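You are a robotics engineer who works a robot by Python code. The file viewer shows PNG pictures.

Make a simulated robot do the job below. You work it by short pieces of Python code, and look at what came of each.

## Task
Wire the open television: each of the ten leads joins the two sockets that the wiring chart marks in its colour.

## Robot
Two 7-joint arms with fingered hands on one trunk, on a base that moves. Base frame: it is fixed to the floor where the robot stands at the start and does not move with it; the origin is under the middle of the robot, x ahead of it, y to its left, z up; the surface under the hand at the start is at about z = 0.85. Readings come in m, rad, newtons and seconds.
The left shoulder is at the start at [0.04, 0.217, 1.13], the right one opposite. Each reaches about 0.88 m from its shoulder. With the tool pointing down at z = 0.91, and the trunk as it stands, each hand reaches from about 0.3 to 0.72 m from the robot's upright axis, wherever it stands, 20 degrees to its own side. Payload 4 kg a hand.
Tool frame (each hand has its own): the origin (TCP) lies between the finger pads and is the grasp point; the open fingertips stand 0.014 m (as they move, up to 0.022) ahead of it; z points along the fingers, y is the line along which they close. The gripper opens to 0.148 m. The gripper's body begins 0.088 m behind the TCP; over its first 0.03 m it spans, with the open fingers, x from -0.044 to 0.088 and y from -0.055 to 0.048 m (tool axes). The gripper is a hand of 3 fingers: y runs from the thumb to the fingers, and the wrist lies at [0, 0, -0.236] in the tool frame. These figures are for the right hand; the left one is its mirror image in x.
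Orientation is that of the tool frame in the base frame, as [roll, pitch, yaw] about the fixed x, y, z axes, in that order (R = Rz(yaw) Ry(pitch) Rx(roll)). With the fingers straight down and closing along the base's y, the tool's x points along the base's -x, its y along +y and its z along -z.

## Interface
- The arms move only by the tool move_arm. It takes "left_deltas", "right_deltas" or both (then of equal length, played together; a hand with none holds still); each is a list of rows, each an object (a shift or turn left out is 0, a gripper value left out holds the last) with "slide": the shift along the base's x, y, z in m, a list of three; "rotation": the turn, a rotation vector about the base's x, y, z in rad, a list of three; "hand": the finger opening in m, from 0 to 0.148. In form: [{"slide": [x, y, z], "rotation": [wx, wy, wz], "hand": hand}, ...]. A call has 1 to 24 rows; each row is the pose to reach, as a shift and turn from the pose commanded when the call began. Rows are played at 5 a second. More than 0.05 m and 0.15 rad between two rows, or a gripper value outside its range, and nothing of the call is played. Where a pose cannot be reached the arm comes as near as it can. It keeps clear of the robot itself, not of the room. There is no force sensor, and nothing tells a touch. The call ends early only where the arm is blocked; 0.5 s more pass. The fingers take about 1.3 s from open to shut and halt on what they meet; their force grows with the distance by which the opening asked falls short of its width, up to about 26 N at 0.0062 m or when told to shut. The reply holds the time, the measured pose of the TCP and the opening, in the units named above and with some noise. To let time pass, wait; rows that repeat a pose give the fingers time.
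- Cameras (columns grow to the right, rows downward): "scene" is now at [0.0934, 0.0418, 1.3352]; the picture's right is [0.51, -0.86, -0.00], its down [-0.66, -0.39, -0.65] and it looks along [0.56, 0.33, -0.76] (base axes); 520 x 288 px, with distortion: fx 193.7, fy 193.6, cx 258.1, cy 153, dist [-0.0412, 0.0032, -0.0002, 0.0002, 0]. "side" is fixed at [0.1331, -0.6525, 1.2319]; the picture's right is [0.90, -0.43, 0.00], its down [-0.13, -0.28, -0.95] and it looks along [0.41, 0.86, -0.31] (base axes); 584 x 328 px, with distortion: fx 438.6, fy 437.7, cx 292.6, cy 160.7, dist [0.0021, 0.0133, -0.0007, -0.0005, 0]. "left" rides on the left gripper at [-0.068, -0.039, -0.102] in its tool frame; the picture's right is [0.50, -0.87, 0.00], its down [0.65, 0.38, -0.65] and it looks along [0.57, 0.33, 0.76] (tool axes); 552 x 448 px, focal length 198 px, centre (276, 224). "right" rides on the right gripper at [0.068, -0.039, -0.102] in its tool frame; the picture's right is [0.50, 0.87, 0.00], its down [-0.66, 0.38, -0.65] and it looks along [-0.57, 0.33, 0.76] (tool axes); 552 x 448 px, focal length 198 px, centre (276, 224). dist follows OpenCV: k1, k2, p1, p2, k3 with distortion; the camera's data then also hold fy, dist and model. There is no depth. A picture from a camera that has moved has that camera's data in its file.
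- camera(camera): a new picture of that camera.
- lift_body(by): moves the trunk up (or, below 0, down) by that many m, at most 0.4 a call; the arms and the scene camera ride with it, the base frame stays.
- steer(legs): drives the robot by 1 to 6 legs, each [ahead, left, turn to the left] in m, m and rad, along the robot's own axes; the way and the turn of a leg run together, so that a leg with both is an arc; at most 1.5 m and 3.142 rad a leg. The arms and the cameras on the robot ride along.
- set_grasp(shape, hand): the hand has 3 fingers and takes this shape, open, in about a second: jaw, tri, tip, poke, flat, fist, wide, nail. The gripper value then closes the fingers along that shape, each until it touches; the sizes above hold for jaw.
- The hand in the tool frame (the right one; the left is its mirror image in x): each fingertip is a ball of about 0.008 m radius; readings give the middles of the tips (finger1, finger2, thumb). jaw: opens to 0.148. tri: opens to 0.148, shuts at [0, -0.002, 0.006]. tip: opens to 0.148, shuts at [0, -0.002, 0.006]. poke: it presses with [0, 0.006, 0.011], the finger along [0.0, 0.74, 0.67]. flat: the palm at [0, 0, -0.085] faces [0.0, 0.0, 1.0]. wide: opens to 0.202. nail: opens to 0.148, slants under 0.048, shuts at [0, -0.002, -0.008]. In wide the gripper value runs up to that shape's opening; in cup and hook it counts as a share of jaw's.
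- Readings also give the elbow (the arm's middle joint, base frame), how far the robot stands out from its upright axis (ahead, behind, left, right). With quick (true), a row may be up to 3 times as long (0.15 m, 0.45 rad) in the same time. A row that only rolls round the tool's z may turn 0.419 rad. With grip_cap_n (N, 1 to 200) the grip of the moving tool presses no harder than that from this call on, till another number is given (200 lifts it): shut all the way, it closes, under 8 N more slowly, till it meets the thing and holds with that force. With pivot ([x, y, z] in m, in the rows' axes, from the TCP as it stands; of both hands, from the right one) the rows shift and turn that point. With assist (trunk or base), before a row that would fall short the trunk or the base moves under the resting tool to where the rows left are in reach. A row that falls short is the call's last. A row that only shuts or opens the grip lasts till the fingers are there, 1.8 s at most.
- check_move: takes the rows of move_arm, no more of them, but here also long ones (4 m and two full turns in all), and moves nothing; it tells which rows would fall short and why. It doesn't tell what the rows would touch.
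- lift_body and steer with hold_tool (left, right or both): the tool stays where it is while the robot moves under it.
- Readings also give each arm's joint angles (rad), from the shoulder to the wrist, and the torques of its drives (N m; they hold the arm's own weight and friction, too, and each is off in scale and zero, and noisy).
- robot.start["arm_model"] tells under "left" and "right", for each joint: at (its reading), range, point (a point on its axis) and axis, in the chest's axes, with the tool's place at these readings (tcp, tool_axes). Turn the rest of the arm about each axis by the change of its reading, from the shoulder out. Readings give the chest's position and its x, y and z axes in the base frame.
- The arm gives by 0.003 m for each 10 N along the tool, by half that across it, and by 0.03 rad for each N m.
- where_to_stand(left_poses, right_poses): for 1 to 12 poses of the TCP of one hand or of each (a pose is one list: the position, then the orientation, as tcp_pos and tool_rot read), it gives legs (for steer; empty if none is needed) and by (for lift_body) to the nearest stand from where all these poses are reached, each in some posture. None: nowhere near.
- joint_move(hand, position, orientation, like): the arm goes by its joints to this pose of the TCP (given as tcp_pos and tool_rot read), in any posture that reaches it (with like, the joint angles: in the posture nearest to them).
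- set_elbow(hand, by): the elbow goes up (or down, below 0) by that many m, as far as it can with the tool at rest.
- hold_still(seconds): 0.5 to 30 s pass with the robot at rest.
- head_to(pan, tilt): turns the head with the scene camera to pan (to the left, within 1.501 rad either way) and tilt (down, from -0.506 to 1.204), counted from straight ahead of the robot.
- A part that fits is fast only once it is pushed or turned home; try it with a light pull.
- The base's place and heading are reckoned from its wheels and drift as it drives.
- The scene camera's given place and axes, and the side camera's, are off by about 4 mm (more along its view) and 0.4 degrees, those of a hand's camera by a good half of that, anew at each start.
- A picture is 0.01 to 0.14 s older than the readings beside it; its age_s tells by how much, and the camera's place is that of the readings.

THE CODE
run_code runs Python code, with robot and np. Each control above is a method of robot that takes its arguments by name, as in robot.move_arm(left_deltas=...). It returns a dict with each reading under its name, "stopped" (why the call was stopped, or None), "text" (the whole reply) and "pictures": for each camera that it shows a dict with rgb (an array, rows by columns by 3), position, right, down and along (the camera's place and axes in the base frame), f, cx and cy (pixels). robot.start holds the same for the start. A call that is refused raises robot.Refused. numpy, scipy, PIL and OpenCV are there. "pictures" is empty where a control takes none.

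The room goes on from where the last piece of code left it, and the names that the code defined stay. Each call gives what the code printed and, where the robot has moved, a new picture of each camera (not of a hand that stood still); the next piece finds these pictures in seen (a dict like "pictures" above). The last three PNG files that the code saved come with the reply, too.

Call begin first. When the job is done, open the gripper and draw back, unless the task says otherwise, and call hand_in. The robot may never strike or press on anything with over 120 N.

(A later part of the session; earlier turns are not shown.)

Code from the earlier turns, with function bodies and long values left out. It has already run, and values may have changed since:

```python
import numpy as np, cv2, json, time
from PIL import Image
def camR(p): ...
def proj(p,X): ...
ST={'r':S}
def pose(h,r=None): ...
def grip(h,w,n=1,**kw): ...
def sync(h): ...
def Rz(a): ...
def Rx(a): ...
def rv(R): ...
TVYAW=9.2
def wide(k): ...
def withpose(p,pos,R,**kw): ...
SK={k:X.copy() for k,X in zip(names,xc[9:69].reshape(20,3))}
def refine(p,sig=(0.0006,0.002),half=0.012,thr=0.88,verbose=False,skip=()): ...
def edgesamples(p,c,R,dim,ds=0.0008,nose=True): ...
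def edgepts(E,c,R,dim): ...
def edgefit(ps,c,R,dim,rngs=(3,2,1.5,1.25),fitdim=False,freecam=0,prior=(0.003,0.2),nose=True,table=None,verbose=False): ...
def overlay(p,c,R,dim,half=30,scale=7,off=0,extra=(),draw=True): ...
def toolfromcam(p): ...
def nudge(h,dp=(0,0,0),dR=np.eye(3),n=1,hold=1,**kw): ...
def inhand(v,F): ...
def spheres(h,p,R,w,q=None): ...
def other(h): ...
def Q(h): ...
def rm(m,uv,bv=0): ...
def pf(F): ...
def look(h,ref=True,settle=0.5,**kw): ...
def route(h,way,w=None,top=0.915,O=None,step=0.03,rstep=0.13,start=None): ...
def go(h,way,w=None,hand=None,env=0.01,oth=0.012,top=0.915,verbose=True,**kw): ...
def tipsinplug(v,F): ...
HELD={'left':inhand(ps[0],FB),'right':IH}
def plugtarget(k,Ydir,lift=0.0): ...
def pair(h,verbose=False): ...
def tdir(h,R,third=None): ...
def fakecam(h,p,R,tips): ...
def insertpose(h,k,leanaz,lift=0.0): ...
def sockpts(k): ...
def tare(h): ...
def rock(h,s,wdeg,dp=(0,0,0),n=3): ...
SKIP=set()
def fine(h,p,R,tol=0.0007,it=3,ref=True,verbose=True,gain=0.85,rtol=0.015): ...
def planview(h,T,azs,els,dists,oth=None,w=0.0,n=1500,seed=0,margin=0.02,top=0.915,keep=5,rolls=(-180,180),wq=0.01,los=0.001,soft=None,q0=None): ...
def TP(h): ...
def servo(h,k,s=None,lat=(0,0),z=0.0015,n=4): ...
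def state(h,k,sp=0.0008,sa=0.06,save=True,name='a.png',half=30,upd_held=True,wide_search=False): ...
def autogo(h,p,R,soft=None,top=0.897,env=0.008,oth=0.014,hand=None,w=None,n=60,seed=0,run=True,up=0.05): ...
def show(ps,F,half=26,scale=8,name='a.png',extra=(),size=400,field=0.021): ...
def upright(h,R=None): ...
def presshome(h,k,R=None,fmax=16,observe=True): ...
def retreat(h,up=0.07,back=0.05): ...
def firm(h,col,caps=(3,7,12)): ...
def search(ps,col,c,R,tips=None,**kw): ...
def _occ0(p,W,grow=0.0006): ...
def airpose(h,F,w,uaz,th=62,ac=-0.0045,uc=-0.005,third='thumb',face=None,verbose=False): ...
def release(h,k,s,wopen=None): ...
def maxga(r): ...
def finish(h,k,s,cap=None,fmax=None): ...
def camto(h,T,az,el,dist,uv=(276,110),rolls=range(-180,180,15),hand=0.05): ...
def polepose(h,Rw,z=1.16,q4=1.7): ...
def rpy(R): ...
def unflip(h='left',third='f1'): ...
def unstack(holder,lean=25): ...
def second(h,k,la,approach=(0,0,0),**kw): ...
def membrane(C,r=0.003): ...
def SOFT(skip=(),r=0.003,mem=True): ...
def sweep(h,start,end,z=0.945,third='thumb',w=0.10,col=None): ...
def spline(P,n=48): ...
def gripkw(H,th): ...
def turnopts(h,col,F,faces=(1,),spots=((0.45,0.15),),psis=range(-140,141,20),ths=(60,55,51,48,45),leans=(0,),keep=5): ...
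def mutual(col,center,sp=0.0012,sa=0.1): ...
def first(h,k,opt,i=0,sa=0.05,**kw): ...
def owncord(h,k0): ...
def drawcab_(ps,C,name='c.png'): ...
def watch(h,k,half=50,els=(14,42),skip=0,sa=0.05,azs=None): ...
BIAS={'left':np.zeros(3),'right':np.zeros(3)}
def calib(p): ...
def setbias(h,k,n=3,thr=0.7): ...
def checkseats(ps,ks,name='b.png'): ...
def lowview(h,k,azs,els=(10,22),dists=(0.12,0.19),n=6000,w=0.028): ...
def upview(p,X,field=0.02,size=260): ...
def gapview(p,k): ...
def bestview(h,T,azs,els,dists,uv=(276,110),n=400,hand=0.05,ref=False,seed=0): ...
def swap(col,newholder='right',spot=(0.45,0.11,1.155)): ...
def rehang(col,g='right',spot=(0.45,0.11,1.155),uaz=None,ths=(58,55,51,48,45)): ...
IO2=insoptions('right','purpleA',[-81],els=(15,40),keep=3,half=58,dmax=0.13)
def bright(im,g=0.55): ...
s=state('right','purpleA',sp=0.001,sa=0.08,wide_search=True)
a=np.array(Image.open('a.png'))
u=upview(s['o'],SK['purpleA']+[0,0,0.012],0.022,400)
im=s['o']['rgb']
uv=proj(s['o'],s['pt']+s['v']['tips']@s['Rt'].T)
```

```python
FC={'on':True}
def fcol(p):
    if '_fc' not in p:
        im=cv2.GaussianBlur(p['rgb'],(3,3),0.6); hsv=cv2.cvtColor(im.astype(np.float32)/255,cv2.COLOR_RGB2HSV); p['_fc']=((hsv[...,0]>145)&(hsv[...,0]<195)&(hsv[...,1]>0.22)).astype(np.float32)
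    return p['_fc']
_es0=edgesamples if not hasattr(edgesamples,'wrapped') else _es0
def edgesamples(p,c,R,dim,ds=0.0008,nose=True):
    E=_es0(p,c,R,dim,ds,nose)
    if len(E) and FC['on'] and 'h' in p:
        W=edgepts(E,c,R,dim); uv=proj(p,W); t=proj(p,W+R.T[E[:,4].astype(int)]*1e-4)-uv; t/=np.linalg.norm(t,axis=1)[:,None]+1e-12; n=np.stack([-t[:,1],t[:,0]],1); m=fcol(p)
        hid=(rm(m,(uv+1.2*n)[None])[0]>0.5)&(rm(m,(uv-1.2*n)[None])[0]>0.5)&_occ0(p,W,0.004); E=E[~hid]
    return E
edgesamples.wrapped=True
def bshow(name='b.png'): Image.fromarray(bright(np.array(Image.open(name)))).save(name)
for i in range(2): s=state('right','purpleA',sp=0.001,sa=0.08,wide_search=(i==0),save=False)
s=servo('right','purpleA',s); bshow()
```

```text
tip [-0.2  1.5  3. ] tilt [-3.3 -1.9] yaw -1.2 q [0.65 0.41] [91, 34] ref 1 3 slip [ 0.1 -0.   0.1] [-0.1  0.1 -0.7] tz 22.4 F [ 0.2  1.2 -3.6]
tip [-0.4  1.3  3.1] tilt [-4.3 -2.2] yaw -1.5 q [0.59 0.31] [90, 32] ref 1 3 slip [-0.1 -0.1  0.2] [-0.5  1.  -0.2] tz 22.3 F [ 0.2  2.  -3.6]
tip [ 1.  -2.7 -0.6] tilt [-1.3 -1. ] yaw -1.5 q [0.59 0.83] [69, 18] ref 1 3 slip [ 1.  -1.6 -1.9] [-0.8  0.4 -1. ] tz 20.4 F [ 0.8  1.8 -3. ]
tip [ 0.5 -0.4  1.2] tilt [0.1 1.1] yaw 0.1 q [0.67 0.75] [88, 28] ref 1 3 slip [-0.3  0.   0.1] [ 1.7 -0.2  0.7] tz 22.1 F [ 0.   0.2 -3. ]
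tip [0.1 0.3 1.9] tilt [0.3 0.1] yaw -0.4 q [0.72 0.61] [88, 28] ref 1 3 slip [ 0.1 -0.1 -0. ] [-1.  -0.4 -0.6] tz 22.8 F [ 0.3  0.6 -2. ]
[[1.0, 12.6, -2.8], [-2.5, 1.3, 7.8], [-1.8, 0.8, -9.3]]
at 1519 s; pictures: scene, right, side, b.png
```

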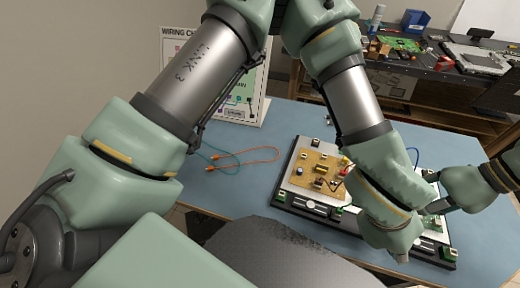

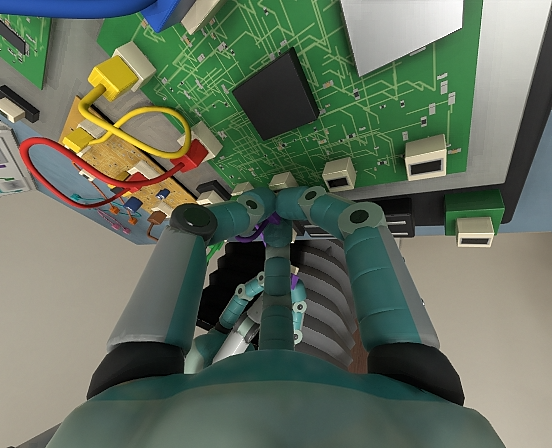

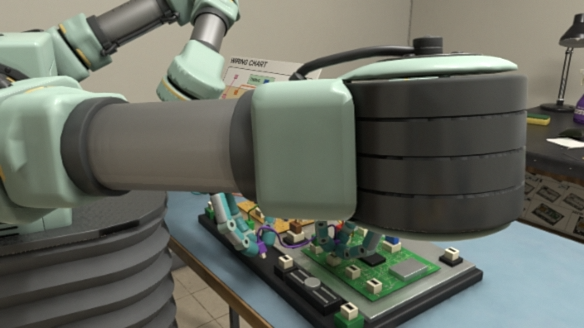

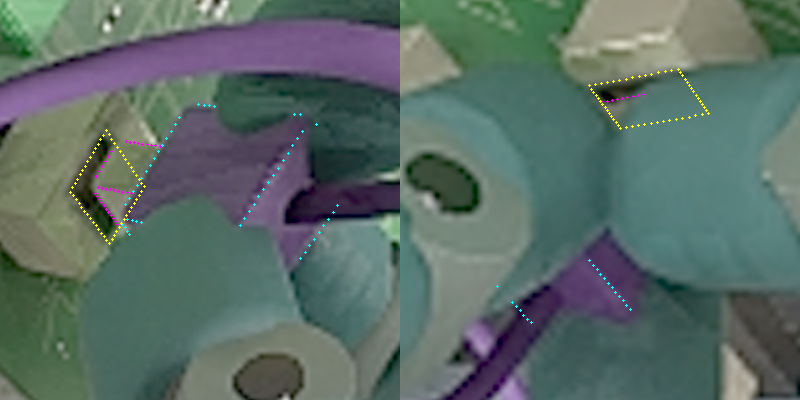

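```python
def push(h,k,s,cap=20,fmax=15,nmax=10):
    tare(h); col=k[:-1]; firm=False; lat=np.zeros(2)
    for i in range(nmax):
        z=s['tip'][2]; inside=z<-0.8
        if inside and not firm and cap: grip(h,0.0,grip_cap_n=cap); firm=True
        wx=np.clip(-s['tilt'][1]*0.6,-2,2) if inside and abs(s['tilt'][1])>1.2 else 0; wy=np.clip(s['tilt'][0]*0.6,-2,2) if inside and abs(s['tilt'][0])>1.2 else 0
        rock(h,s,[wx,wy,0],(lat[0],lat[1],-0.003),n=2); s=state(h,k,save=False); Fz=s['force'][2]; f2=s['force'][:2]; lat=np.sign(f2)*np.clip(abs(f2)-1.8,0,4)*0.0003*(s['tip'][2]<-1.5)
        if s['F']['q'][0]<0.4: print('poor fit'); break
        if s['tip'][2]>-1.0 and Fz>4.5: print('on rim'); break
        if s['tip'][2]<-7.3 and Fz>8 or s['tip'][2]<-6.3 and not wide(k) or Fz>fmax or abs(s['tilt']).max()>9: break
    show([s['o'],s['v']],s['F'],extra=[(sockpts(k),(255,255,0))]); print(tipsinplug(s['v'],s['F'])); return s
def finish(h,k,s,cap=None,fmax=None):
    w=wide(k); s=push(h,k,s,cap=(18 if w else 0) if cap is None else cap,fmax=fmax or (16 if w else 14)); ST['s']=s
    if s['tip'][2]>-4.5: print('NOT IN'); bshow('a.png'); return s
    F=release(h,k,s); F=presshome(h,k); bshow('a.png'); return F
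F=finish('right','purpleA',s)
```

```text
tip [ 0.3  0.2 -1. ] tilt [1.  0.6] yaw 1.0 q [0.79 0.75] [70, 20] ref 1 3 slip [ 0.1 -0.1 -0.2] [ 0.6 -0.6  1.5] tz 20.1 F [ 0.5 -0.7  1. ]
tip [ 0.5 -0.2 -2.5] tilt [0.6 0. ] yaw 2.2 q [0.69 0.76] [65, 21] ref 1 3 slip [ 0.5 -0.1  0.4] [-0.6  0.2  1.1] tz 18.3 F [-0.  -0.9  2.4]
tip [ 0.7 -0.5 -3.9] tilt [ 1.8 -0.5] yaw 2.8 q [0.78 0.65] [59, 23] ref 1 3 slip [-0.  -0.1  0.3] [-0.5 -1.1  0.6] tz 16.6 F [ 1.1 -0.2  7.7]
tip [ 0.9 -0.4 -5. ] tilt [-0.3 -0.8] yaw 3.3 q [0.68 0.61] [59, 28] ref 1 2 slip [0.5 0.3 0.9] [-0.7  0.9  0.5] tz 14.5 F [ 0.2 -2.7 11.2]
tip [-0.1  0.4 -6.9] tilt [-3.3  0.4] yaw 1.3 q [0.72 0.52] [60, 29] ref 1 2 slip [-0.4  0.6  0.3] [ 0.7  3.2 -2. ] tz 12.3 F [ 0.7 -2.  11.6]
[[2.9, 11.8, -1.0], [-0.8, 0.1, 9.3], [0.2, 2.0, -8.0]]
unload F [ 4.3  1.4 -2.1]
purpleA tip [-0.07  0.16 -6.45] tilt [-1.3 -1.5] q [0.75 0.53] ref [1, 2]
  fine [[0.1, -0.1, -0.3]] [-0.1  0.2 -0.3]
press (F,tz) [(9.9, 30.5), (13.7, 29.0), (22.1, 29.2)] [ 9.6 11.  10.9]
purpleA tip [-0.54  1.04 -8.63] tilt [-1.4  2.9] q [0.76 0.61] ref [1, 3]
at 1545 s; pictures: scene, right, side, a.png
```

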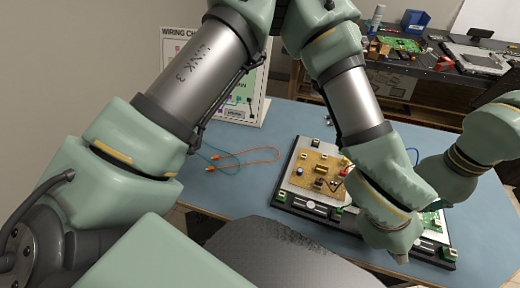

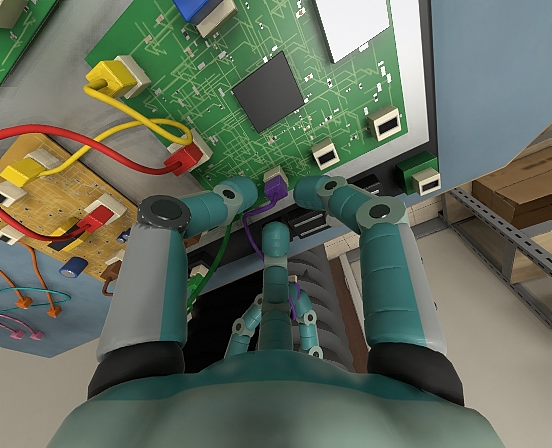

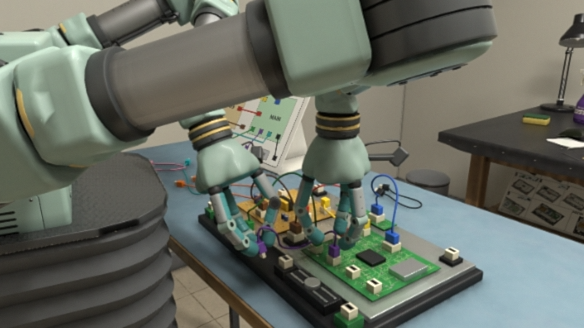

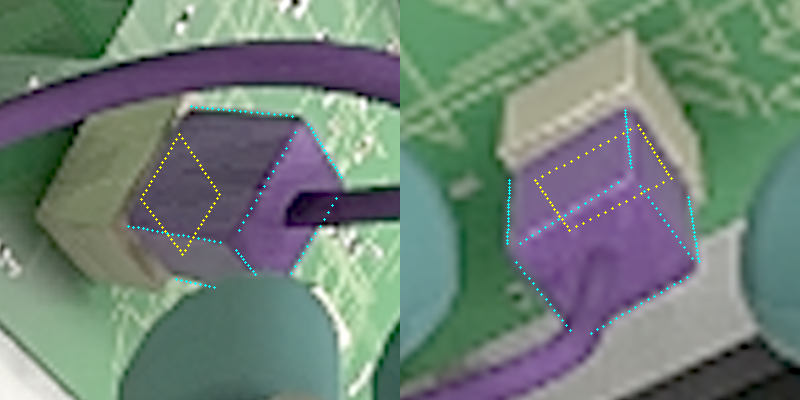

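```python
retreat('right',up=0.08,back=0.07); print(ST['r']['left_width'])
owncord('left','purpleA')
```

```text
0.0088
own cord 0.55 [[0.436, -0.147, 0.922], [0.404, -0.09, 0.956], [0.371, -0.071, 0.971], [0.351, -0.087, 0.974], [0.34, -0.115, 0.964], [0.331, -0.131, 0.938]]
at 1548 s; pictures: scene, right, side, c.png
```

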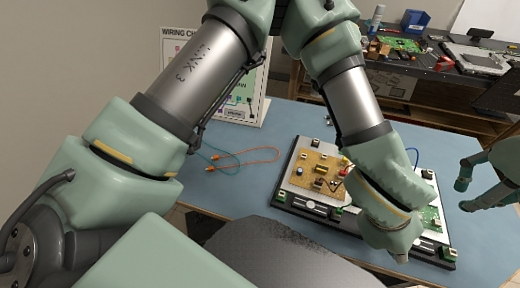

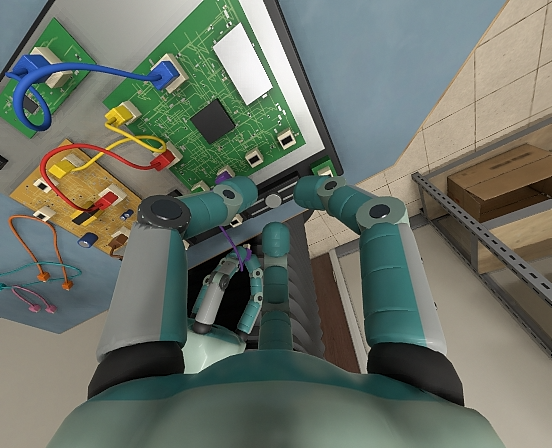

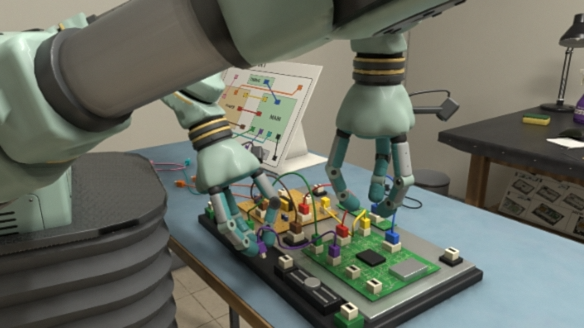

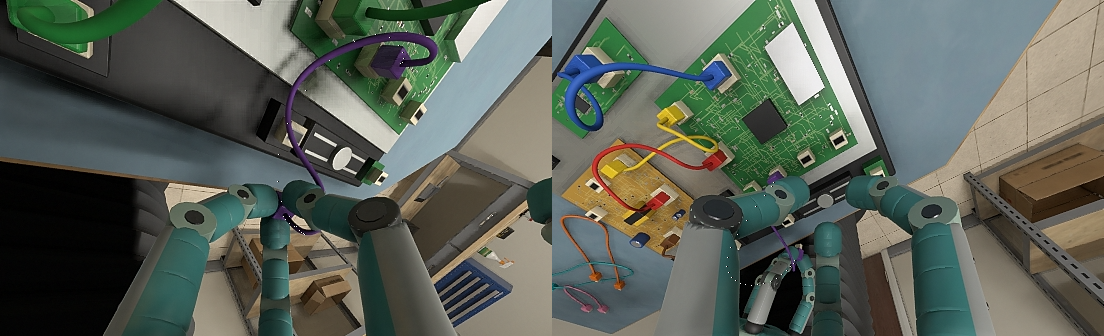

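```python
pI,RI,yd=insertpose('left','purpleB',99); p,R=pose('left')
go('left',[(p+[0,-0.005,0.04],R),(pI+[-0.02,-0.025,0.125],RI),(pI+[-0.012,-0.012,0.07],RI),(pI+[-0.008,-0.005,0.03],RI),(pI+[0,0,0.016],RI)],top=0.896,env=0.003,step=0.01,rstep=0.08); print(ST['r']['left_width'])
vr=bestview('right',SK['purpleB']+[0.02,0,0.03],(-110,-40),(30,50),(0.2,0.28),hand=0.028)
owncord('left','purpleA')
```

```text
route left ok True env 0.017 oth 0.035 lim 0.40 [ 2.03 -0.   -1.98  1.92 -1.57  0.91  1.19] 26
0.0089
autogo right try 0 env 0.024 oth 0.032 [ 1.76  1.26 -1.76  2.02 -1.06  1.33 -0.78] 8
[-65.65  34.47   0.2 ]
own cord 0.55 [[0.438, -0.145, 0.919], [0.422, -0.085, 0.945], [0.412, -0.081, 0.972], [0.399, -0.108, 0.972], [0.384, -0.13, 0.949], [0.374, -0.136, 0.93]]
at 1558 s; pictures: scene, right, left, side, c.png
```

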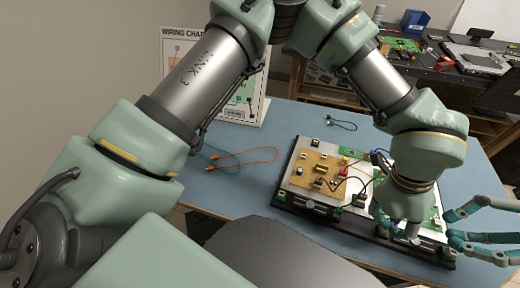

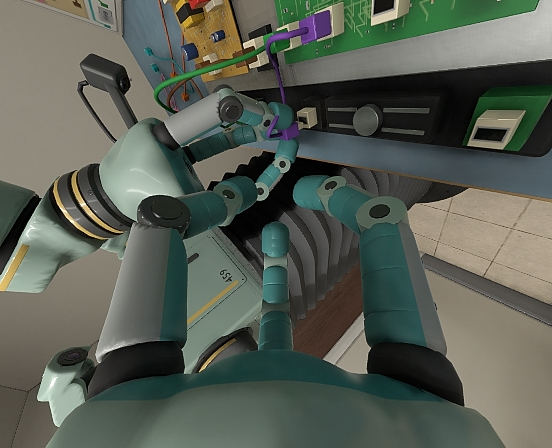

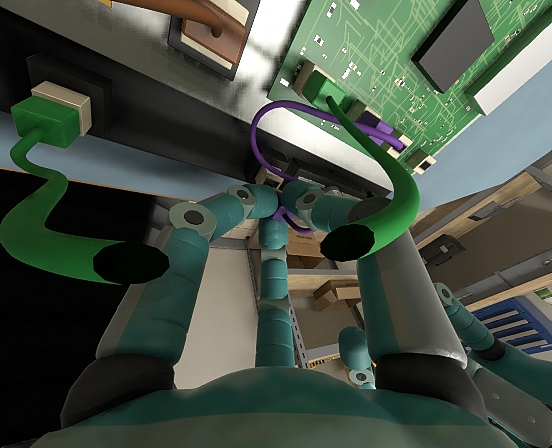

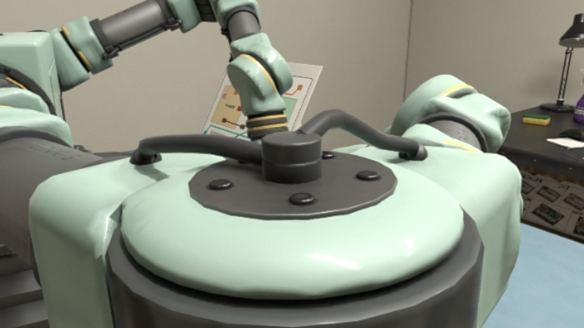

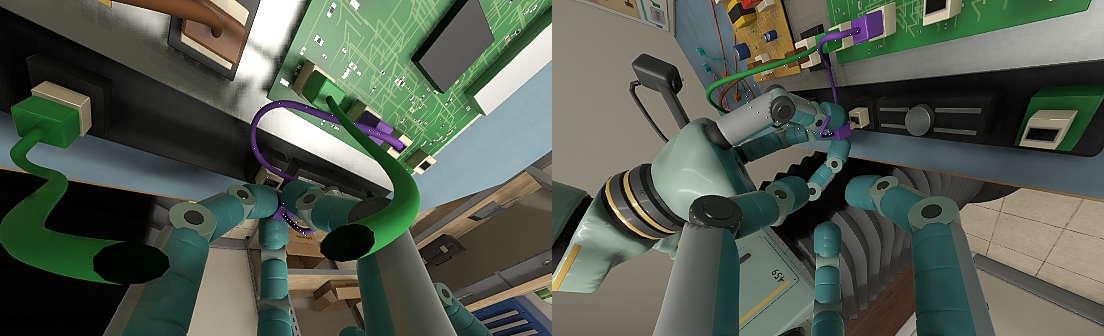

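```python
ST['own']=np.c_[spline([[0.441,-0.16,0.912],[0.438,-0.14,0.93],[0.42,-0.10,0.92],[0.395,-0.115,0.92],[0.39,-0.15,0.935],[0.375,-0.145,0.945]],22),np.full(22,0.004)]
def watch(h,k,half=50,els=(14,42),skip=0,sa=0.05,azs=None,run=True):
    o=other(h); pI,RI=pose(h); gz=np.degrees(np.arctan2(*(-tdir(h,RI))[1::-1])); SI=[spheres(h,pI+[0,0,z],RI,TP(h),Q(h)) for z in (-0.005,-0.014,0.01)]; soft=np.vstack([SOFT(),ST['own']])
    SI.append(spheres(h,SK[k]+[0,0,0.03],upright(h),0.03)); V=[]
    for seed in range(3):
        for c in planview(o,SK[k]+[0,0,0.003],azs or (gz-half,gz+half),els,(0.125,0.22),oth=SI,w=TP(o),n=7000,top=0.897,soft=soft,keep=12,seed=seed):
            uv=proj(fakecam(o,c[1],c[2],TP(o)),SK[k]+np.array([[0,0,0.034],[0,0,-0.008]]))
            if c[1][2]>0.912 and uv.min()>18 and uv[:,0].max()<534 and c[3][1]<1.42: V.append(c)
        if len(V)>=4: break
    V.sort(key=lambda c:c[0])
    for c in V[skip:]:
        print('    ',round(c[0],3),c[1],np.round(c[4][:3],2),np.round(c[4][3]),round(c[4][4]),round(float(c[4][5]),3))
        try: autogo(o,c[1],c[2],soft=soft,n=30); break
        except RuntimeError as e:
            if 'no route' not in str(e): raise
    else: raise RuntimeError('no view')
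    tare(h); s=state(h,k,sp=0.0012,sa=sa,wide_search=True,save=not run)
    if run: s=servo(h,k,s); bshow()
    return s
s=watch('left','purpleB',run=False); bshow('a.png')
```

```text
0.108 [ 0.2862 -0.1632  0.9304] [-91.71  39.3    0.14] [408.  80.] 37 0.0
autogo right try 15 env 0.013 oth 0.029 [ 1.28  1.36 -1.8   2.18 -0.56  0.95 -2.09] 16
tip [-0.9 -2.9  6.9] tilt [-0.6 -1.7] yaw -1.5 q [0.68 0.69] [85, 62] ref 0 1 slip [-0.1 -1.3 -0.4] [-1.9  0.2 -1.2] tz 31.2 F [-0.4 -0.2  0.2]
at 1562 s; pictures: scene, right, side, a.png
```

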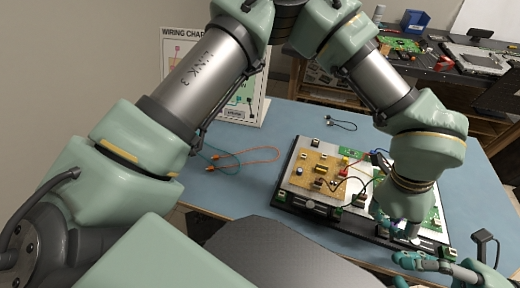

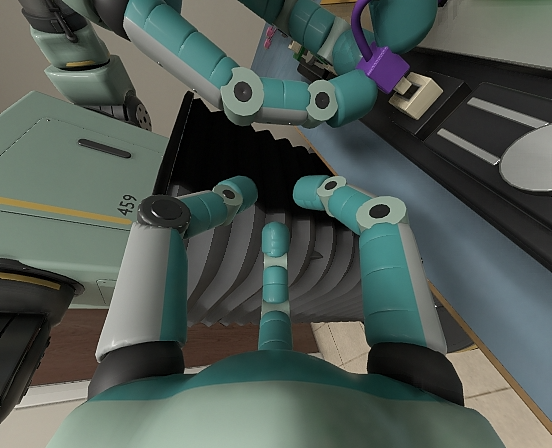

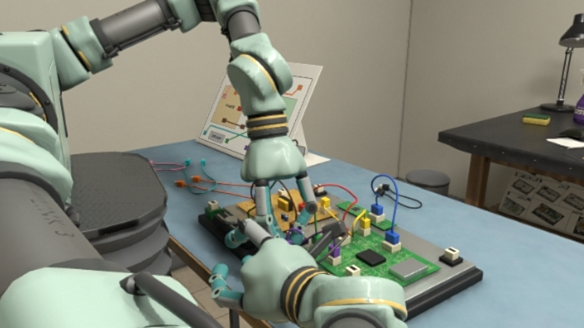

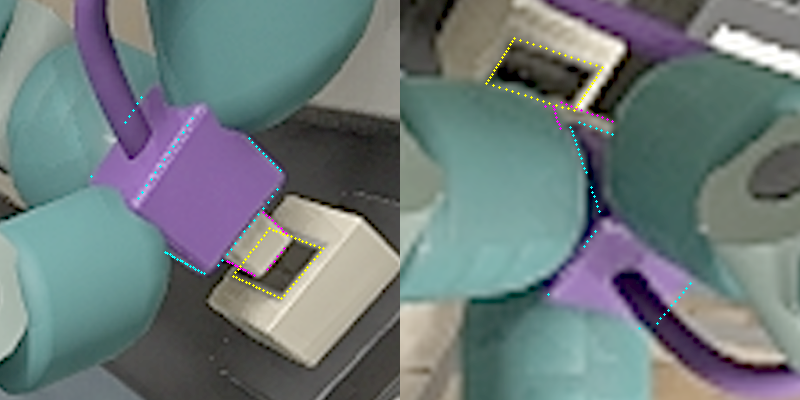

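```python
setbias('left','purpleB',n=1,thr=0.6); BIAS['left']*=0.85
s=state('left','purpleB',sp=0.001,sa=0.04,wide_search=True,save=False); s=servo('left','purpleB',s); bshow()
```

```text
bias left [[0.76, -1.35, 0.56, 0.66]]
tip [-0.9 -3.   7. ] tilt [-0.7 -1.1] yaw -1.5 q [0.64 0.62] [83, 63] ref 0 1 slip [-0.   0.4  0.3] [0.5 0.2 0. ] tz 31.0 F [-0.3 -0.6 -0.5]
tip [1.3 0.3 2.1] tilt [-0.1 -0.1] yaw -0.9 q [0.76 0.67] [83, 69] ref 0 1 slip [ 0.5 -0.2 -0.2] [ 0.1 -0.  -0.7] tz 26.4 F [-0.3 -0.1  0.2]
tip [-0.6 -1.   2.7] tilt [ 0.1 -1.9] yaw -1.7 q [0.8  0.82] [81, 51] ref 0 0 slip [-1.2  0.   0.2] [-1.7 -0.5 -0.8] tz 26.8 F [-0.3 -0.3  0.4]
tip [-0.6 -1.   1.5] tilt [0.4 0.9] yaw -0.6 q [0.75 0.48] [81, 44] ref 0 0 slip [ 0.3 -1.1 -0.3] [ 1.5  0.  -0. ] tz 26.1 F [-0.4 -1.2 -1. ]
tip [ 0.2 -0.3  0.9] tilt [1.9 1.1] yaw -3.2 q [0.81 0.61] [79, 49] ref 0 0 slip [ 0.9  1.  -0.3] [ 0.4 -1.4 -2.6] tz 25.7 F [-0.4 -0.3  0.4]
[[-5.1, -8.3, 0.9], [-5.2, -1.1, 12.7], [-4.7, -0.2, -9.2]]
at 1568 s; pictures: scene, left, side, b.png
```

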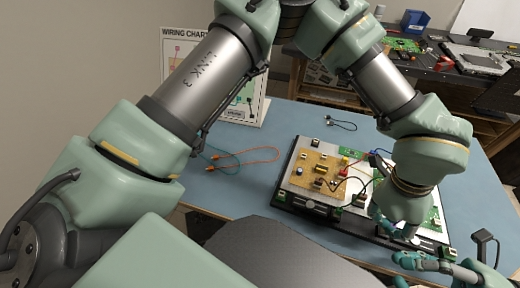

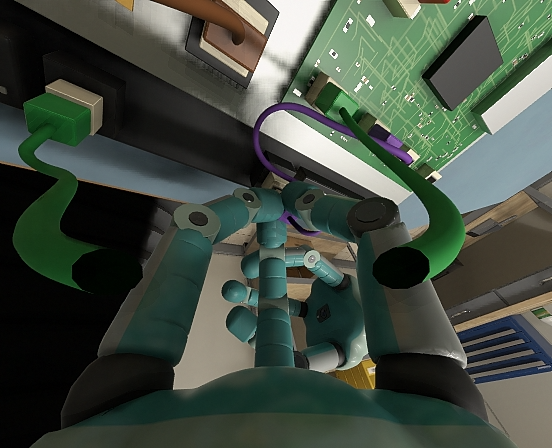

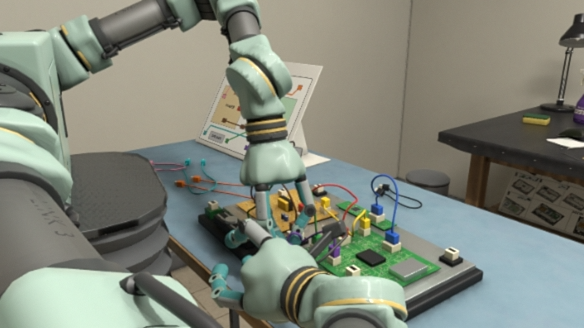

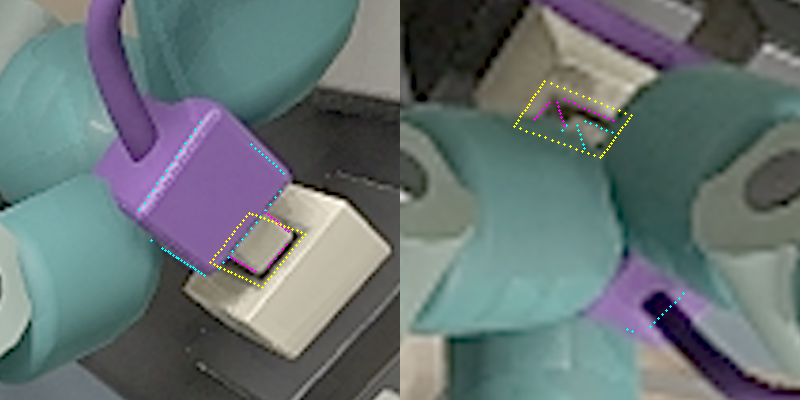

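```python
F=finish('left','purpleB',s); BIAS['left']=np.zeros(3)
```

```text
tip [ 1.4 -0.  -2.3] tilt [ 0.6 -1.2] yaw -7.7 q [0.73 0.41] [71, 29] ref 0 0 slip [-0.6  0.3 -0.5] [-2.3  1.  -4.5] tz 23.0 F [-1.   0.3  1.6]
tip [ 0.8  3.  -3.2] tilt [-1.1  4.1] yaw -6.8 q [0.71 0.57] [63, 28] ref 0 0 slip [0.5 0.6 0.8] [5.  2.5 0.9] tz 21.3 F [-1.4  1.9  5.7]
tip [ 1.   3.5 -4.7] tilt [-2.2 -0.3] yaw -6.0 q [0.85 0.5 ] [55, 32] ref 0 0 slip [ 0.5  0.1 -1.4] [-2.7  0.9  0.8] tz 21.0 F [-1.2  1.5  7.1]
tip [ 2.5  2.4 -4. ] tilt [0.8 2.2] yaw -8.4 q [0.87 0.36] [75, 33] ref 0 0 slip [ 0.3 -1.5  2.1] [ 2.9 -1.2 -2.7] tz 19.5 F [-2.5  3.5 11.1]
tip [  2.7   4.3 -11.4] tilt [1.  1.6] yaw -7.3 q [0.68 0.12] [41, 8] ref 0 0 slip [-1.7  1.9  0.4] [ 0.4 -0.2  0.9] tz 11.5 F [3.5 3.8 3.9]
[[-6.1, -5.6, -0.9], [-3.8, -5.8, 7.5], [-5.5, -0.9, -8.7]]
unload F [ 2.8 -0.6]
purpleB tip [ 0.38 -0.39 -7.98] tilt [-0.5 -0. ] q [0.24 0.25] ref [0, 0]
  fine [[-0.3, 0.0, -0.3]] [ 0.2  0.1 -0. ]
press (F,tz) [(5.7, 30.6), (9.5, 30.2), (16.5, 29.8)] [ 2.3  8.6 10.4]
purpleB tip [ 2.28 -2.08 -7.3 ] tilt [ 3.8 -2.6] q [0.29 0.4 ] ref [0, 2]
at 1592 s; pictures: scene, left, side, a.png
```

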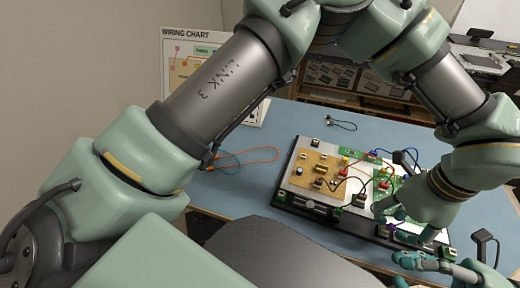

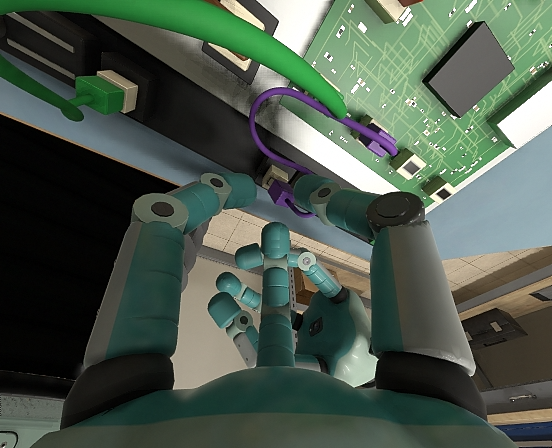

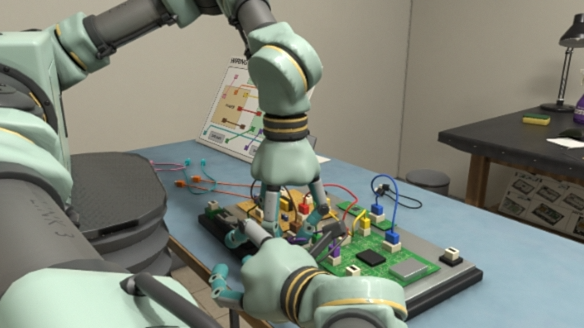

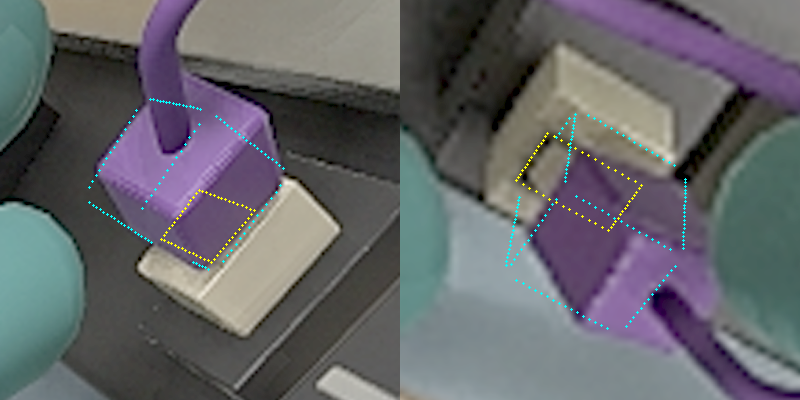

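```python
v,o,pt,Rt=pair('left'); v['clipz']=o['clipz']=0.8966
c,R=plugtarget('purpleB',1,0.002); dR=Rz(TVYAW)@Rx(20)@Rz(-TVYAW); c=SK['purpleB']+dR@(c-SK['purpleB'])
F=search([o,v],'purple',c,dR@R,sp=0.002,sa=0.2,tries=3,ef=dict(freecam=0.0008)); pf(F)
def tipinfo(F,k):
    tip=Rz(TVYAW).T@(F['c']+F['R'][:,0]*0.016-SK[k])*1000; a=Rz(TVYAW).T@F['R']; print('tip',np.round(tip,1),'tilt',np.round(np.degrees(np.arcsin(a[:2,0])),1),'yaw %.1f'%np.degrees(np.arctan(-a[0,1]/a[1,1])))
tipinfo(F,'purpleB'); show([o,v],F,extra=[(sockpts('purpleB'),(255,255,0))]); a=np.array(Image.open('a.png')); Image.fromarray(bright(np.hstack([a,upview(o,SK['purpleB']+[0,0,0.008],0.022,400)]))).save('a.png')
```

```text
c [ 0.3755 -0.14    0.9068] a [-0.167  0.34  -0.926] Y [-0.128  0.923  0.362] q [0.73 0.68] sd [0.6 0.6 0.7 0.5 0.3 0.4] s [166. 164. 165.]
tip [-0.4  0.7 -4. ] tilt [-6.4 21.2] yaw -1.3
at 1593 s; pictures: scene, side, a.png
```

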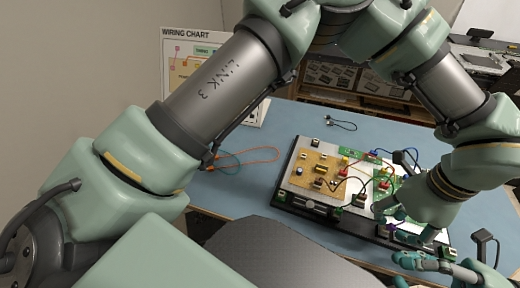

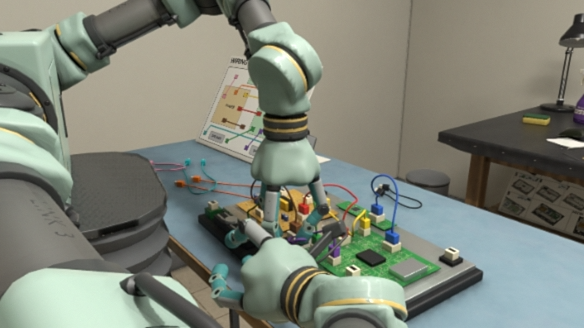

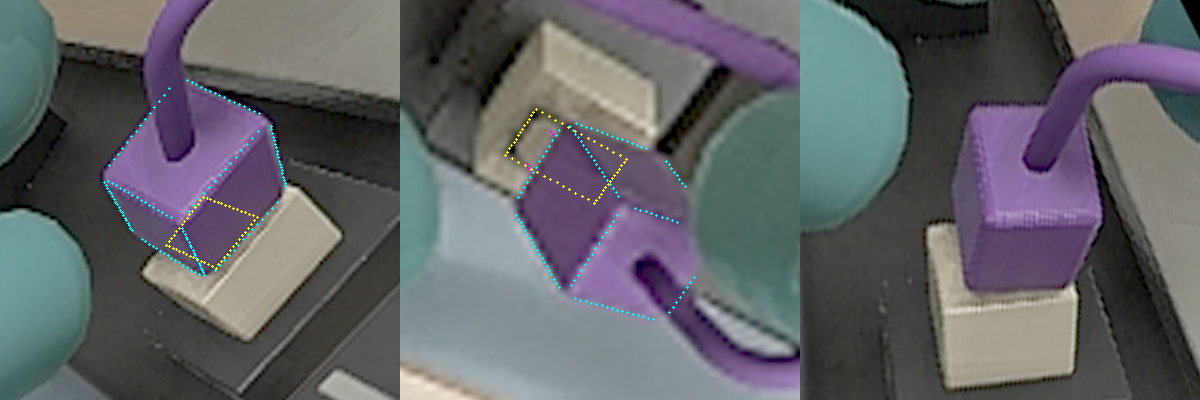

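```python
def plugocc(F): return [(F['c']-F['R'][:,0]*0.003+F['R'][:,1]*y,F['c']+F['R'][:,0]*0.004+F['R'][:,1]*y,0.0078) for y in (-0.002,0.002)]
def sockview(p,occ):
    q={k:x for k,x in p.items() if k not in('clipz','_m')}; q['occ']=list(p.get('occ',[]))+occ; return q
Rs=plugtarget('purpleB',1)[1]; d0=np.array([0.010,0.018,0.013,0,0,0])+1e-4
qs=[sockview(p,plugocc(F)) for p in (o,v)]
G=edgefit(qs,SK['purpleB']-[0,0,0.005],Rs,d0,rngs=(6,4,3,2,1.5,1.25),fitdim=True,freecam=0.001,nose=False,prior=(0.001,0.01)); print(G['dim'][:3],G['c']-SK['purpleB'],G['q'],G['n'],G['offs']*1000)
show(qs,G); bshow('a.png')
```

```text
[0.0124 0.0145 0.0151] [ 0.0001  0.0003 -0.0057] [0.7667 0.6993] [120, 153] [[ 0.1212  0.0234  1.4999]
 [-0.2359 -0.3698 -0.8106]]
at 1593 s; pictures: a.png
```

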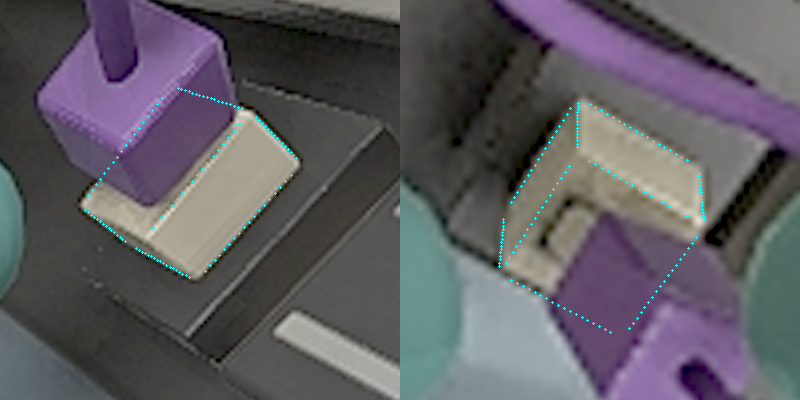

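```python
def sockview(p,occ):
    q={k:x for k,x in p.items() if k not in('clipz','_m','_caps')}; q['occ']=list(p.get('occ',[]))+occ; return q
FC['on']=False
qs=[sockview(p,plugocc(F)) for p in (o,v)]
G=edgefit(qs,SK['purpleB']-[0,0,0.006],Rs,np.array([0.012,0.015,0.015,1e-4,1e-4,1e-4]),rngs=(4,3,2,1.5,1.25),fitdim=True,freecam=0.001,nose=False,prior=(0.0005,0.005)); print(G['dim'][:3],G['c']-SK['purpleB'],G['q'],G['n'],G['offs']*1000)
ims=[overlay(p,G['c'],G['R'],G['dim'],30,5,oo) for p,oo in zip(qs,G['offs'])]
vv=refine(vr); print(vv['nref'])
for p,k in ((vv,'blackB'),(vv,'tealA'),(v,'tealA')):
    G=edgefit([sockview(p,[])],SK[k]-[0,0,0.006],Rs,np.array([0.012,0.015,0.015,1e-4,1e-4,1e-4]),rngs=(3,2,1.5,1.25),fitdim=True,nose=False,prior=(0.0003,0.005)); print(k,G['dim'][:3],G['c']-SK[k],G['q'],G['n']); ims.append(overlay(p,G['c'],G['R'],G['dim'],30,5))
Image.fromarray(np.hstack(ims)).save('a.png'); FC['on']=True
```

```text
[0.0131 0.0148 0.015 ] [-0.      0.0001 -0.006 ] [0.9571 0.8468] [70, 124] [[ 0.0135  0.0327  0.2993]
 [ 0.021  -0.239  -0.1064]]
1
blackB [0.0124 0.0148 0.0146] [ 0.0002 -0.0001 -0.0061] [0.8583] [120]
tealA [0.0113 0.015  0.0145] [ 0.     -0.0002 -0.0061] [0.3644] [118]
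tealA [0.0121 0.015  0.0148] [ 0.0001  0.0002 -0.0061] [0.9583] [120]
at 1593 s; pictures: a.png
```

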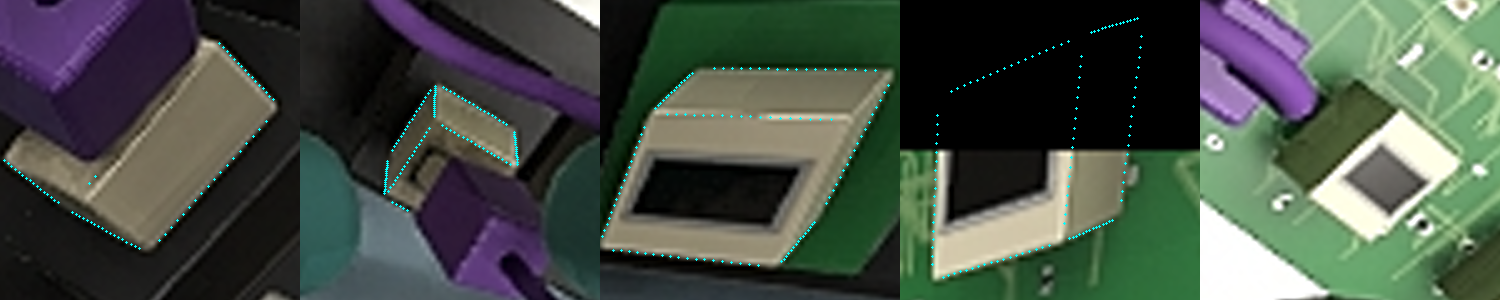

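```python
LOCK={'k':None}
def lock(p,k):
    uv=proj(p,SK[k])[0]
    if not(15<uv[0]<537 and 15<uv[1]<340): return p
    q=sockview(p,[(SK[k]+[0,0,0.007],SK[k]+[0,0,0.024],0.0085)]); on=FC['on']; FC['on']=False
    try: G=edgefit([q],SK[k]-[0,0,0.0061],plugtarget(k,1)[1],np.array([0.0124,0.0149,0.0148,1e-4,1e-4,1e-4]),rngs=(4,3,2,1.5,1.25),freecam=0.0012,nose=False,prior=(0.00002,0.001))
    finally: FC['on']=on
    good=G['q'][0]*G['n'][0]
    if G['q'][0]<0.5 or good<22 or np.linalg.norm(G['offs'][0])>0.004: return p
    r=withpose(p,p['position']+G['offs'][0],camR(p)); r['nref']=p.get('nref',0)+10; r['lock']=G['offs'][0]; return r
_look0=look if not hasattr(look,'wrapped') else _look0
def look(h,ref=True,settle=0.5,**kw):
    p=_look0(h,ref,settle,**kw)
    return lock(p,LOCK['k']) if ref and LOCK['k'] else p
look.wrapped=True
LOCK['k']='purpleB'
def sockfit(h,k,F,sp=0.001,sa=0.06):
    v,o,pt,Rt=pair(h); v['clipz']=o['clipz']=0.8966; F=search([o,v],k[:-1],F['c'],F['R'],sp=sp,sa=sa,tries=2,ef=dict(freecam=0.0002)); tipinfo(F,k); print('  q',np.round(F['q'],2),'ref',o['nref'],v['nref'],np.round(o.get('lock',0)*1000,1),np.round(v.get('lock',0)*1000,1),'tips',tipsinplug(v,F)); return F,v,o
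F,v,o=sockfit('left','purpleB',F)
pg,Rg=airpose('left',F,False,99,th=70,ac=-0.0045,uc=-0.001,third='f1',face=1); print(pg-pose('left')[0],np.degrees(rv(Rg@pose('left')[1].T)))
SKIP.add('purpleB'); r=route('left',[(pg+[0,0,0.008],Rg),(pg,Rg)],0.03,top=0.89); SKIP.clear(); print(r['ok'],r['env'],r['oth'],np.round(r['q'],2))
```

```text
tip [ 0.   0.9 -3.2] tilt [-5.7 21.8] yaw -2.3
  q [0.69 0.66] ref 10 12 [ 0.   1.1 -0.5] [-0.1 -0.3  0. ] tips [[-7.7, 32.1, -3.7], [-18.4, -0.2, -22.7], [-22.4, 3.3, 15.6]]
[ 0.0027  0.0005 -0.017 ] [ 0.8852  6.4445 -1.8586]
True 0.012318121957529023 0.01897025421806299 [ 2.   -0.2  -2.01  1.57 -1.33  1.3   0.77]
at 1593 s; pictures: scene, side
```

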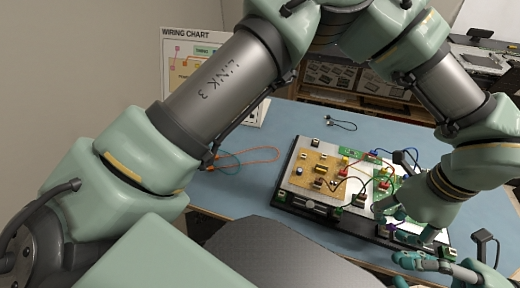

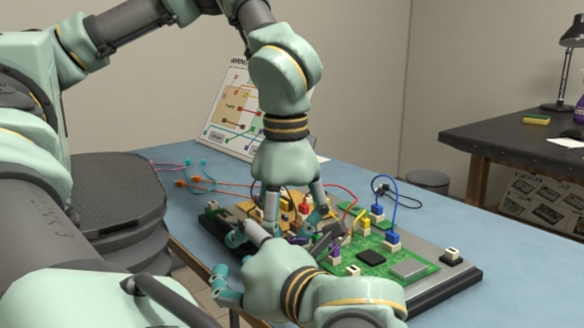

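```python
grip('left',0.031,grip_cap_n=3); SKIP.add('purpleB'); go('left',[(pg+[0,0,0.008],Rg)],top=0.89,env=0.002,oth=0.008,step=0.006,verbose=False); SKIP.clear()
fine('left',pg,Rg,it=3,tol=0.0008); F,v,o=sockfit('left','purpleB',F)
pg2,Rg2=airpose('left',F,False,99,th=70,ac=-0.0045,uc=-0.001,third='f1',face=1); e=pg2-toolfromcam(v)[0]; print(np.round(e*1000,1))
if np.linalg.norm(e)<0.003:
    if np.linalg.norm(e)>0.001: nudge('left',e,hold=2)
    firm('left','purple',(3,7,12)); F,v,o=sockfit('left','purpleB',F,sa=0.15,sp=0.0015); HELD['left']=inhand(v,F)
show([o,v],F,extra=[(sockpts('purpleB'),(255,255,0))]); bshow('a.png')
```

```text
fine [[-1.0, -0.0, -8.6], [0.6, 0.4, 0.6], [-0.3, -0.6, -0.5], [0.7, 0.4, 0.8]] [0.1 0.  0.1]
tip [-0.1  1.  -3.3] tilt [-8.1 25.3] yaw -3.9
  q [0.63 0.55] ref 10 12 [ 0.   1.3 -0.7] [-0.3 -0.3 -0.4] tips [[8.7, 26.7, -1.9], [-3.4, -5.2, -21.8], [-6.1, -4.7, 19.3]]
[ 1.9 -0.8  0.3]
   cap 3 w 0.0105 r [ 8.6 15.9 13.2] z [6.3 5.6 4.5]
   cap 7 w 0.0106 r [ 8.2 15.6 12. ] z [5.2 6.  5.3]
   cap 12 w 0.0091 r [ 7.1 15.1 12. ] z [4.8 4.8 5.3]
tip [-1.1  2.  -2.7] tilt [-11.1  26.4] yaw -1.6
  q [0.79 0.73] ref 10 2 [ 0.   1.2 -0.6] 0 tips [[1.0, 11.8, 1.6], [-1.7, 0.0, -12.2], [-4.7, 0.2, 11.5]]
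at 1606 s; pictures: scene, left, side, a.png
```

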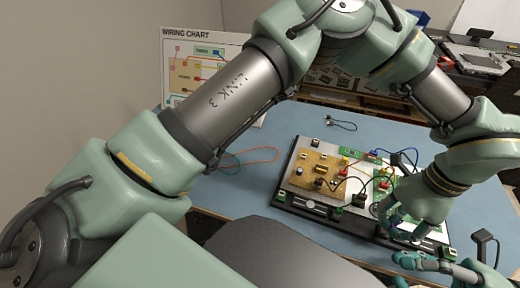

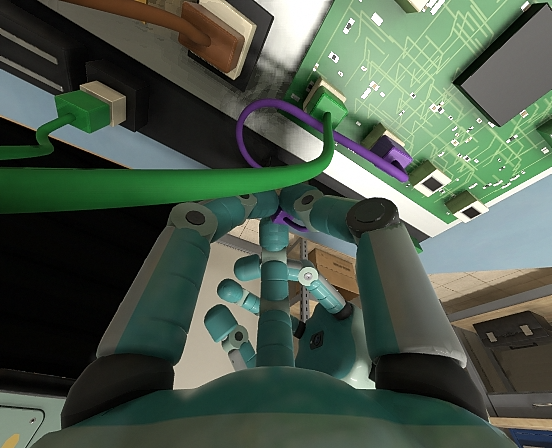

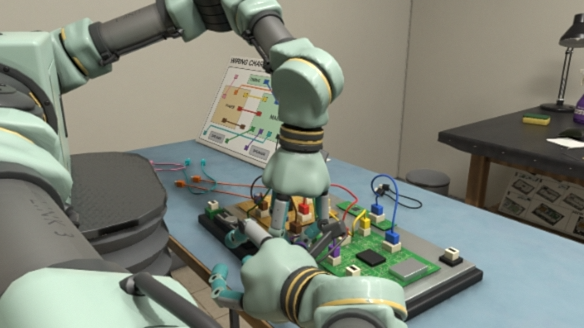

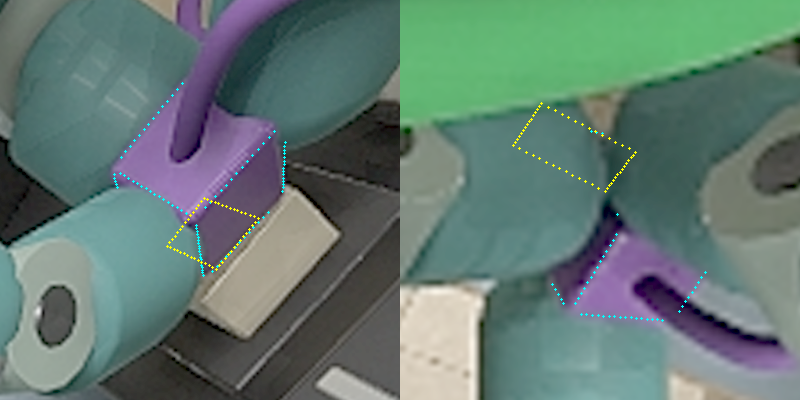

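```python
tare('left'); s=state('left','purpleB',save=False)
for frac,zt in ((0.5,-2.0),(0.9,-1.5),(0.9,-1.5)):
    sync('left'); rock('left',s,[-s['tilt'][1]*frac,s['tilt'][0]*frac,-s['yaw']*frac*0.5],(-s['tip'][0]*0.0007,-s['tip'][1]*0.0007,(zt-s['tip'][2])*0.001),n=4); s=state('left','purpleB',sp=0.001,sa=0.06,wide_search=True)
    if abs(s['tilt']).max()<2: break
print(tipsinplug(s['v'],s['F'])); bshow('a.png')
```

```text
tip [-0.9  2.1 -2.8] tilt [-11.   25.5] yaw -1.9 q [0.75 0.75] [89, 40] ref 10 2 slip [-0.1  0.1 -0.1] [-0.   0.  -0.3] tz 19.9 F [-0.6 -0.3 -0.4]
tip [ 0.8  1.9 -1.9] tilt [-2.9 16.1] yaw -4.6 q [0.85 0.65] [68, 34] ref 10 2 slip [ 0.2 -0.6 -0.8] [ 2.1 -1.3 -5.7] tz 22.1 F [0.4 0.3 2.4]
tip [-0.7 -3.4  0.3] tilt [-1.4 -5.6] yaw 0.1 q [0.83 0.72] [90, 32] ref 10 10 slip [-0.1 -1.   1.1] [-7.4 -0.4  2. ] tz 22.0 F [ 2.8 -0.4  2.6]
tip [ 0.  -3.3 -0.2] tilt [-0.4 -5.5] yaw -2.6 q [0.81 0.83] [85, 42] ref 10 10 slip [ 0.4 -0.4  1.9] [-4.5 -0.8 -2.5] tz 20.3 F [ 1.9 -0.   5.2]
[[-0.1, 11.8, 0.6], [-0.8, 0.9, -12.1], [-3.0, 3.2, 9.9]]
at 1612 s; pictures: scene, left, side, a.png
```

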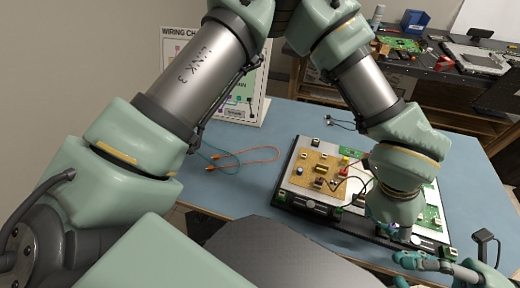

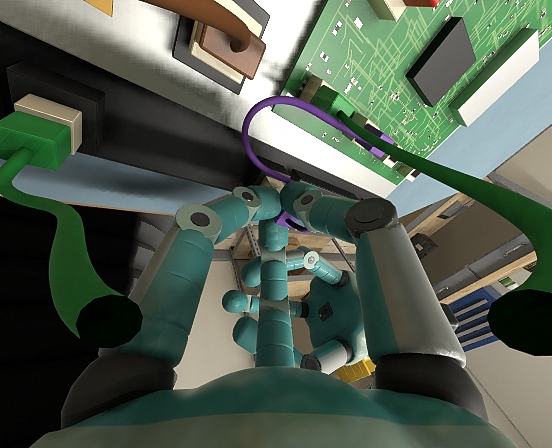

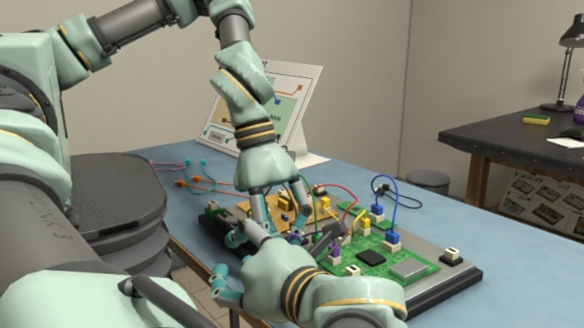

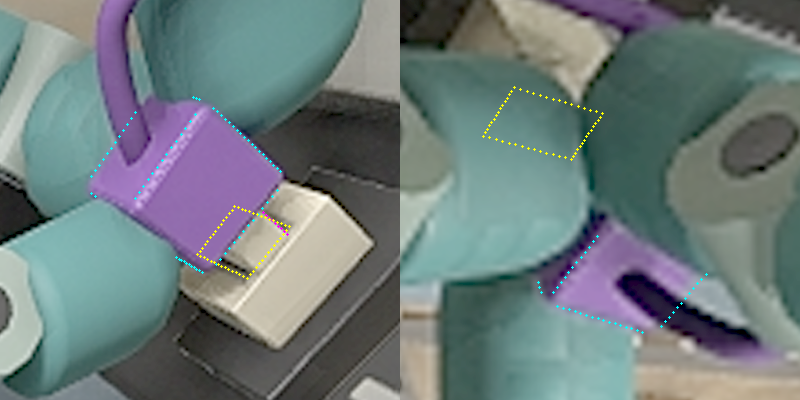

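```python
sync('left'); nudge('left',[0,0,0.005],n=2,hold=2); tare('left')
s=state('left','purpleB',sp=0.0012,sa=0.08)
```

```text
tip [ 0.1 -3.2  3.6] tilt [ 0.5 -3.2] yaw -1.3 q [0.8  0.53] [102, 32] ref 10 0 slip [-0.6 -0.9 -1.6] [ 2.4 -0.5  1.3] tz 25.7 F [-0.2  0.8  1.3]
at 1614 s; pictures: scene, left, side, a.png
```

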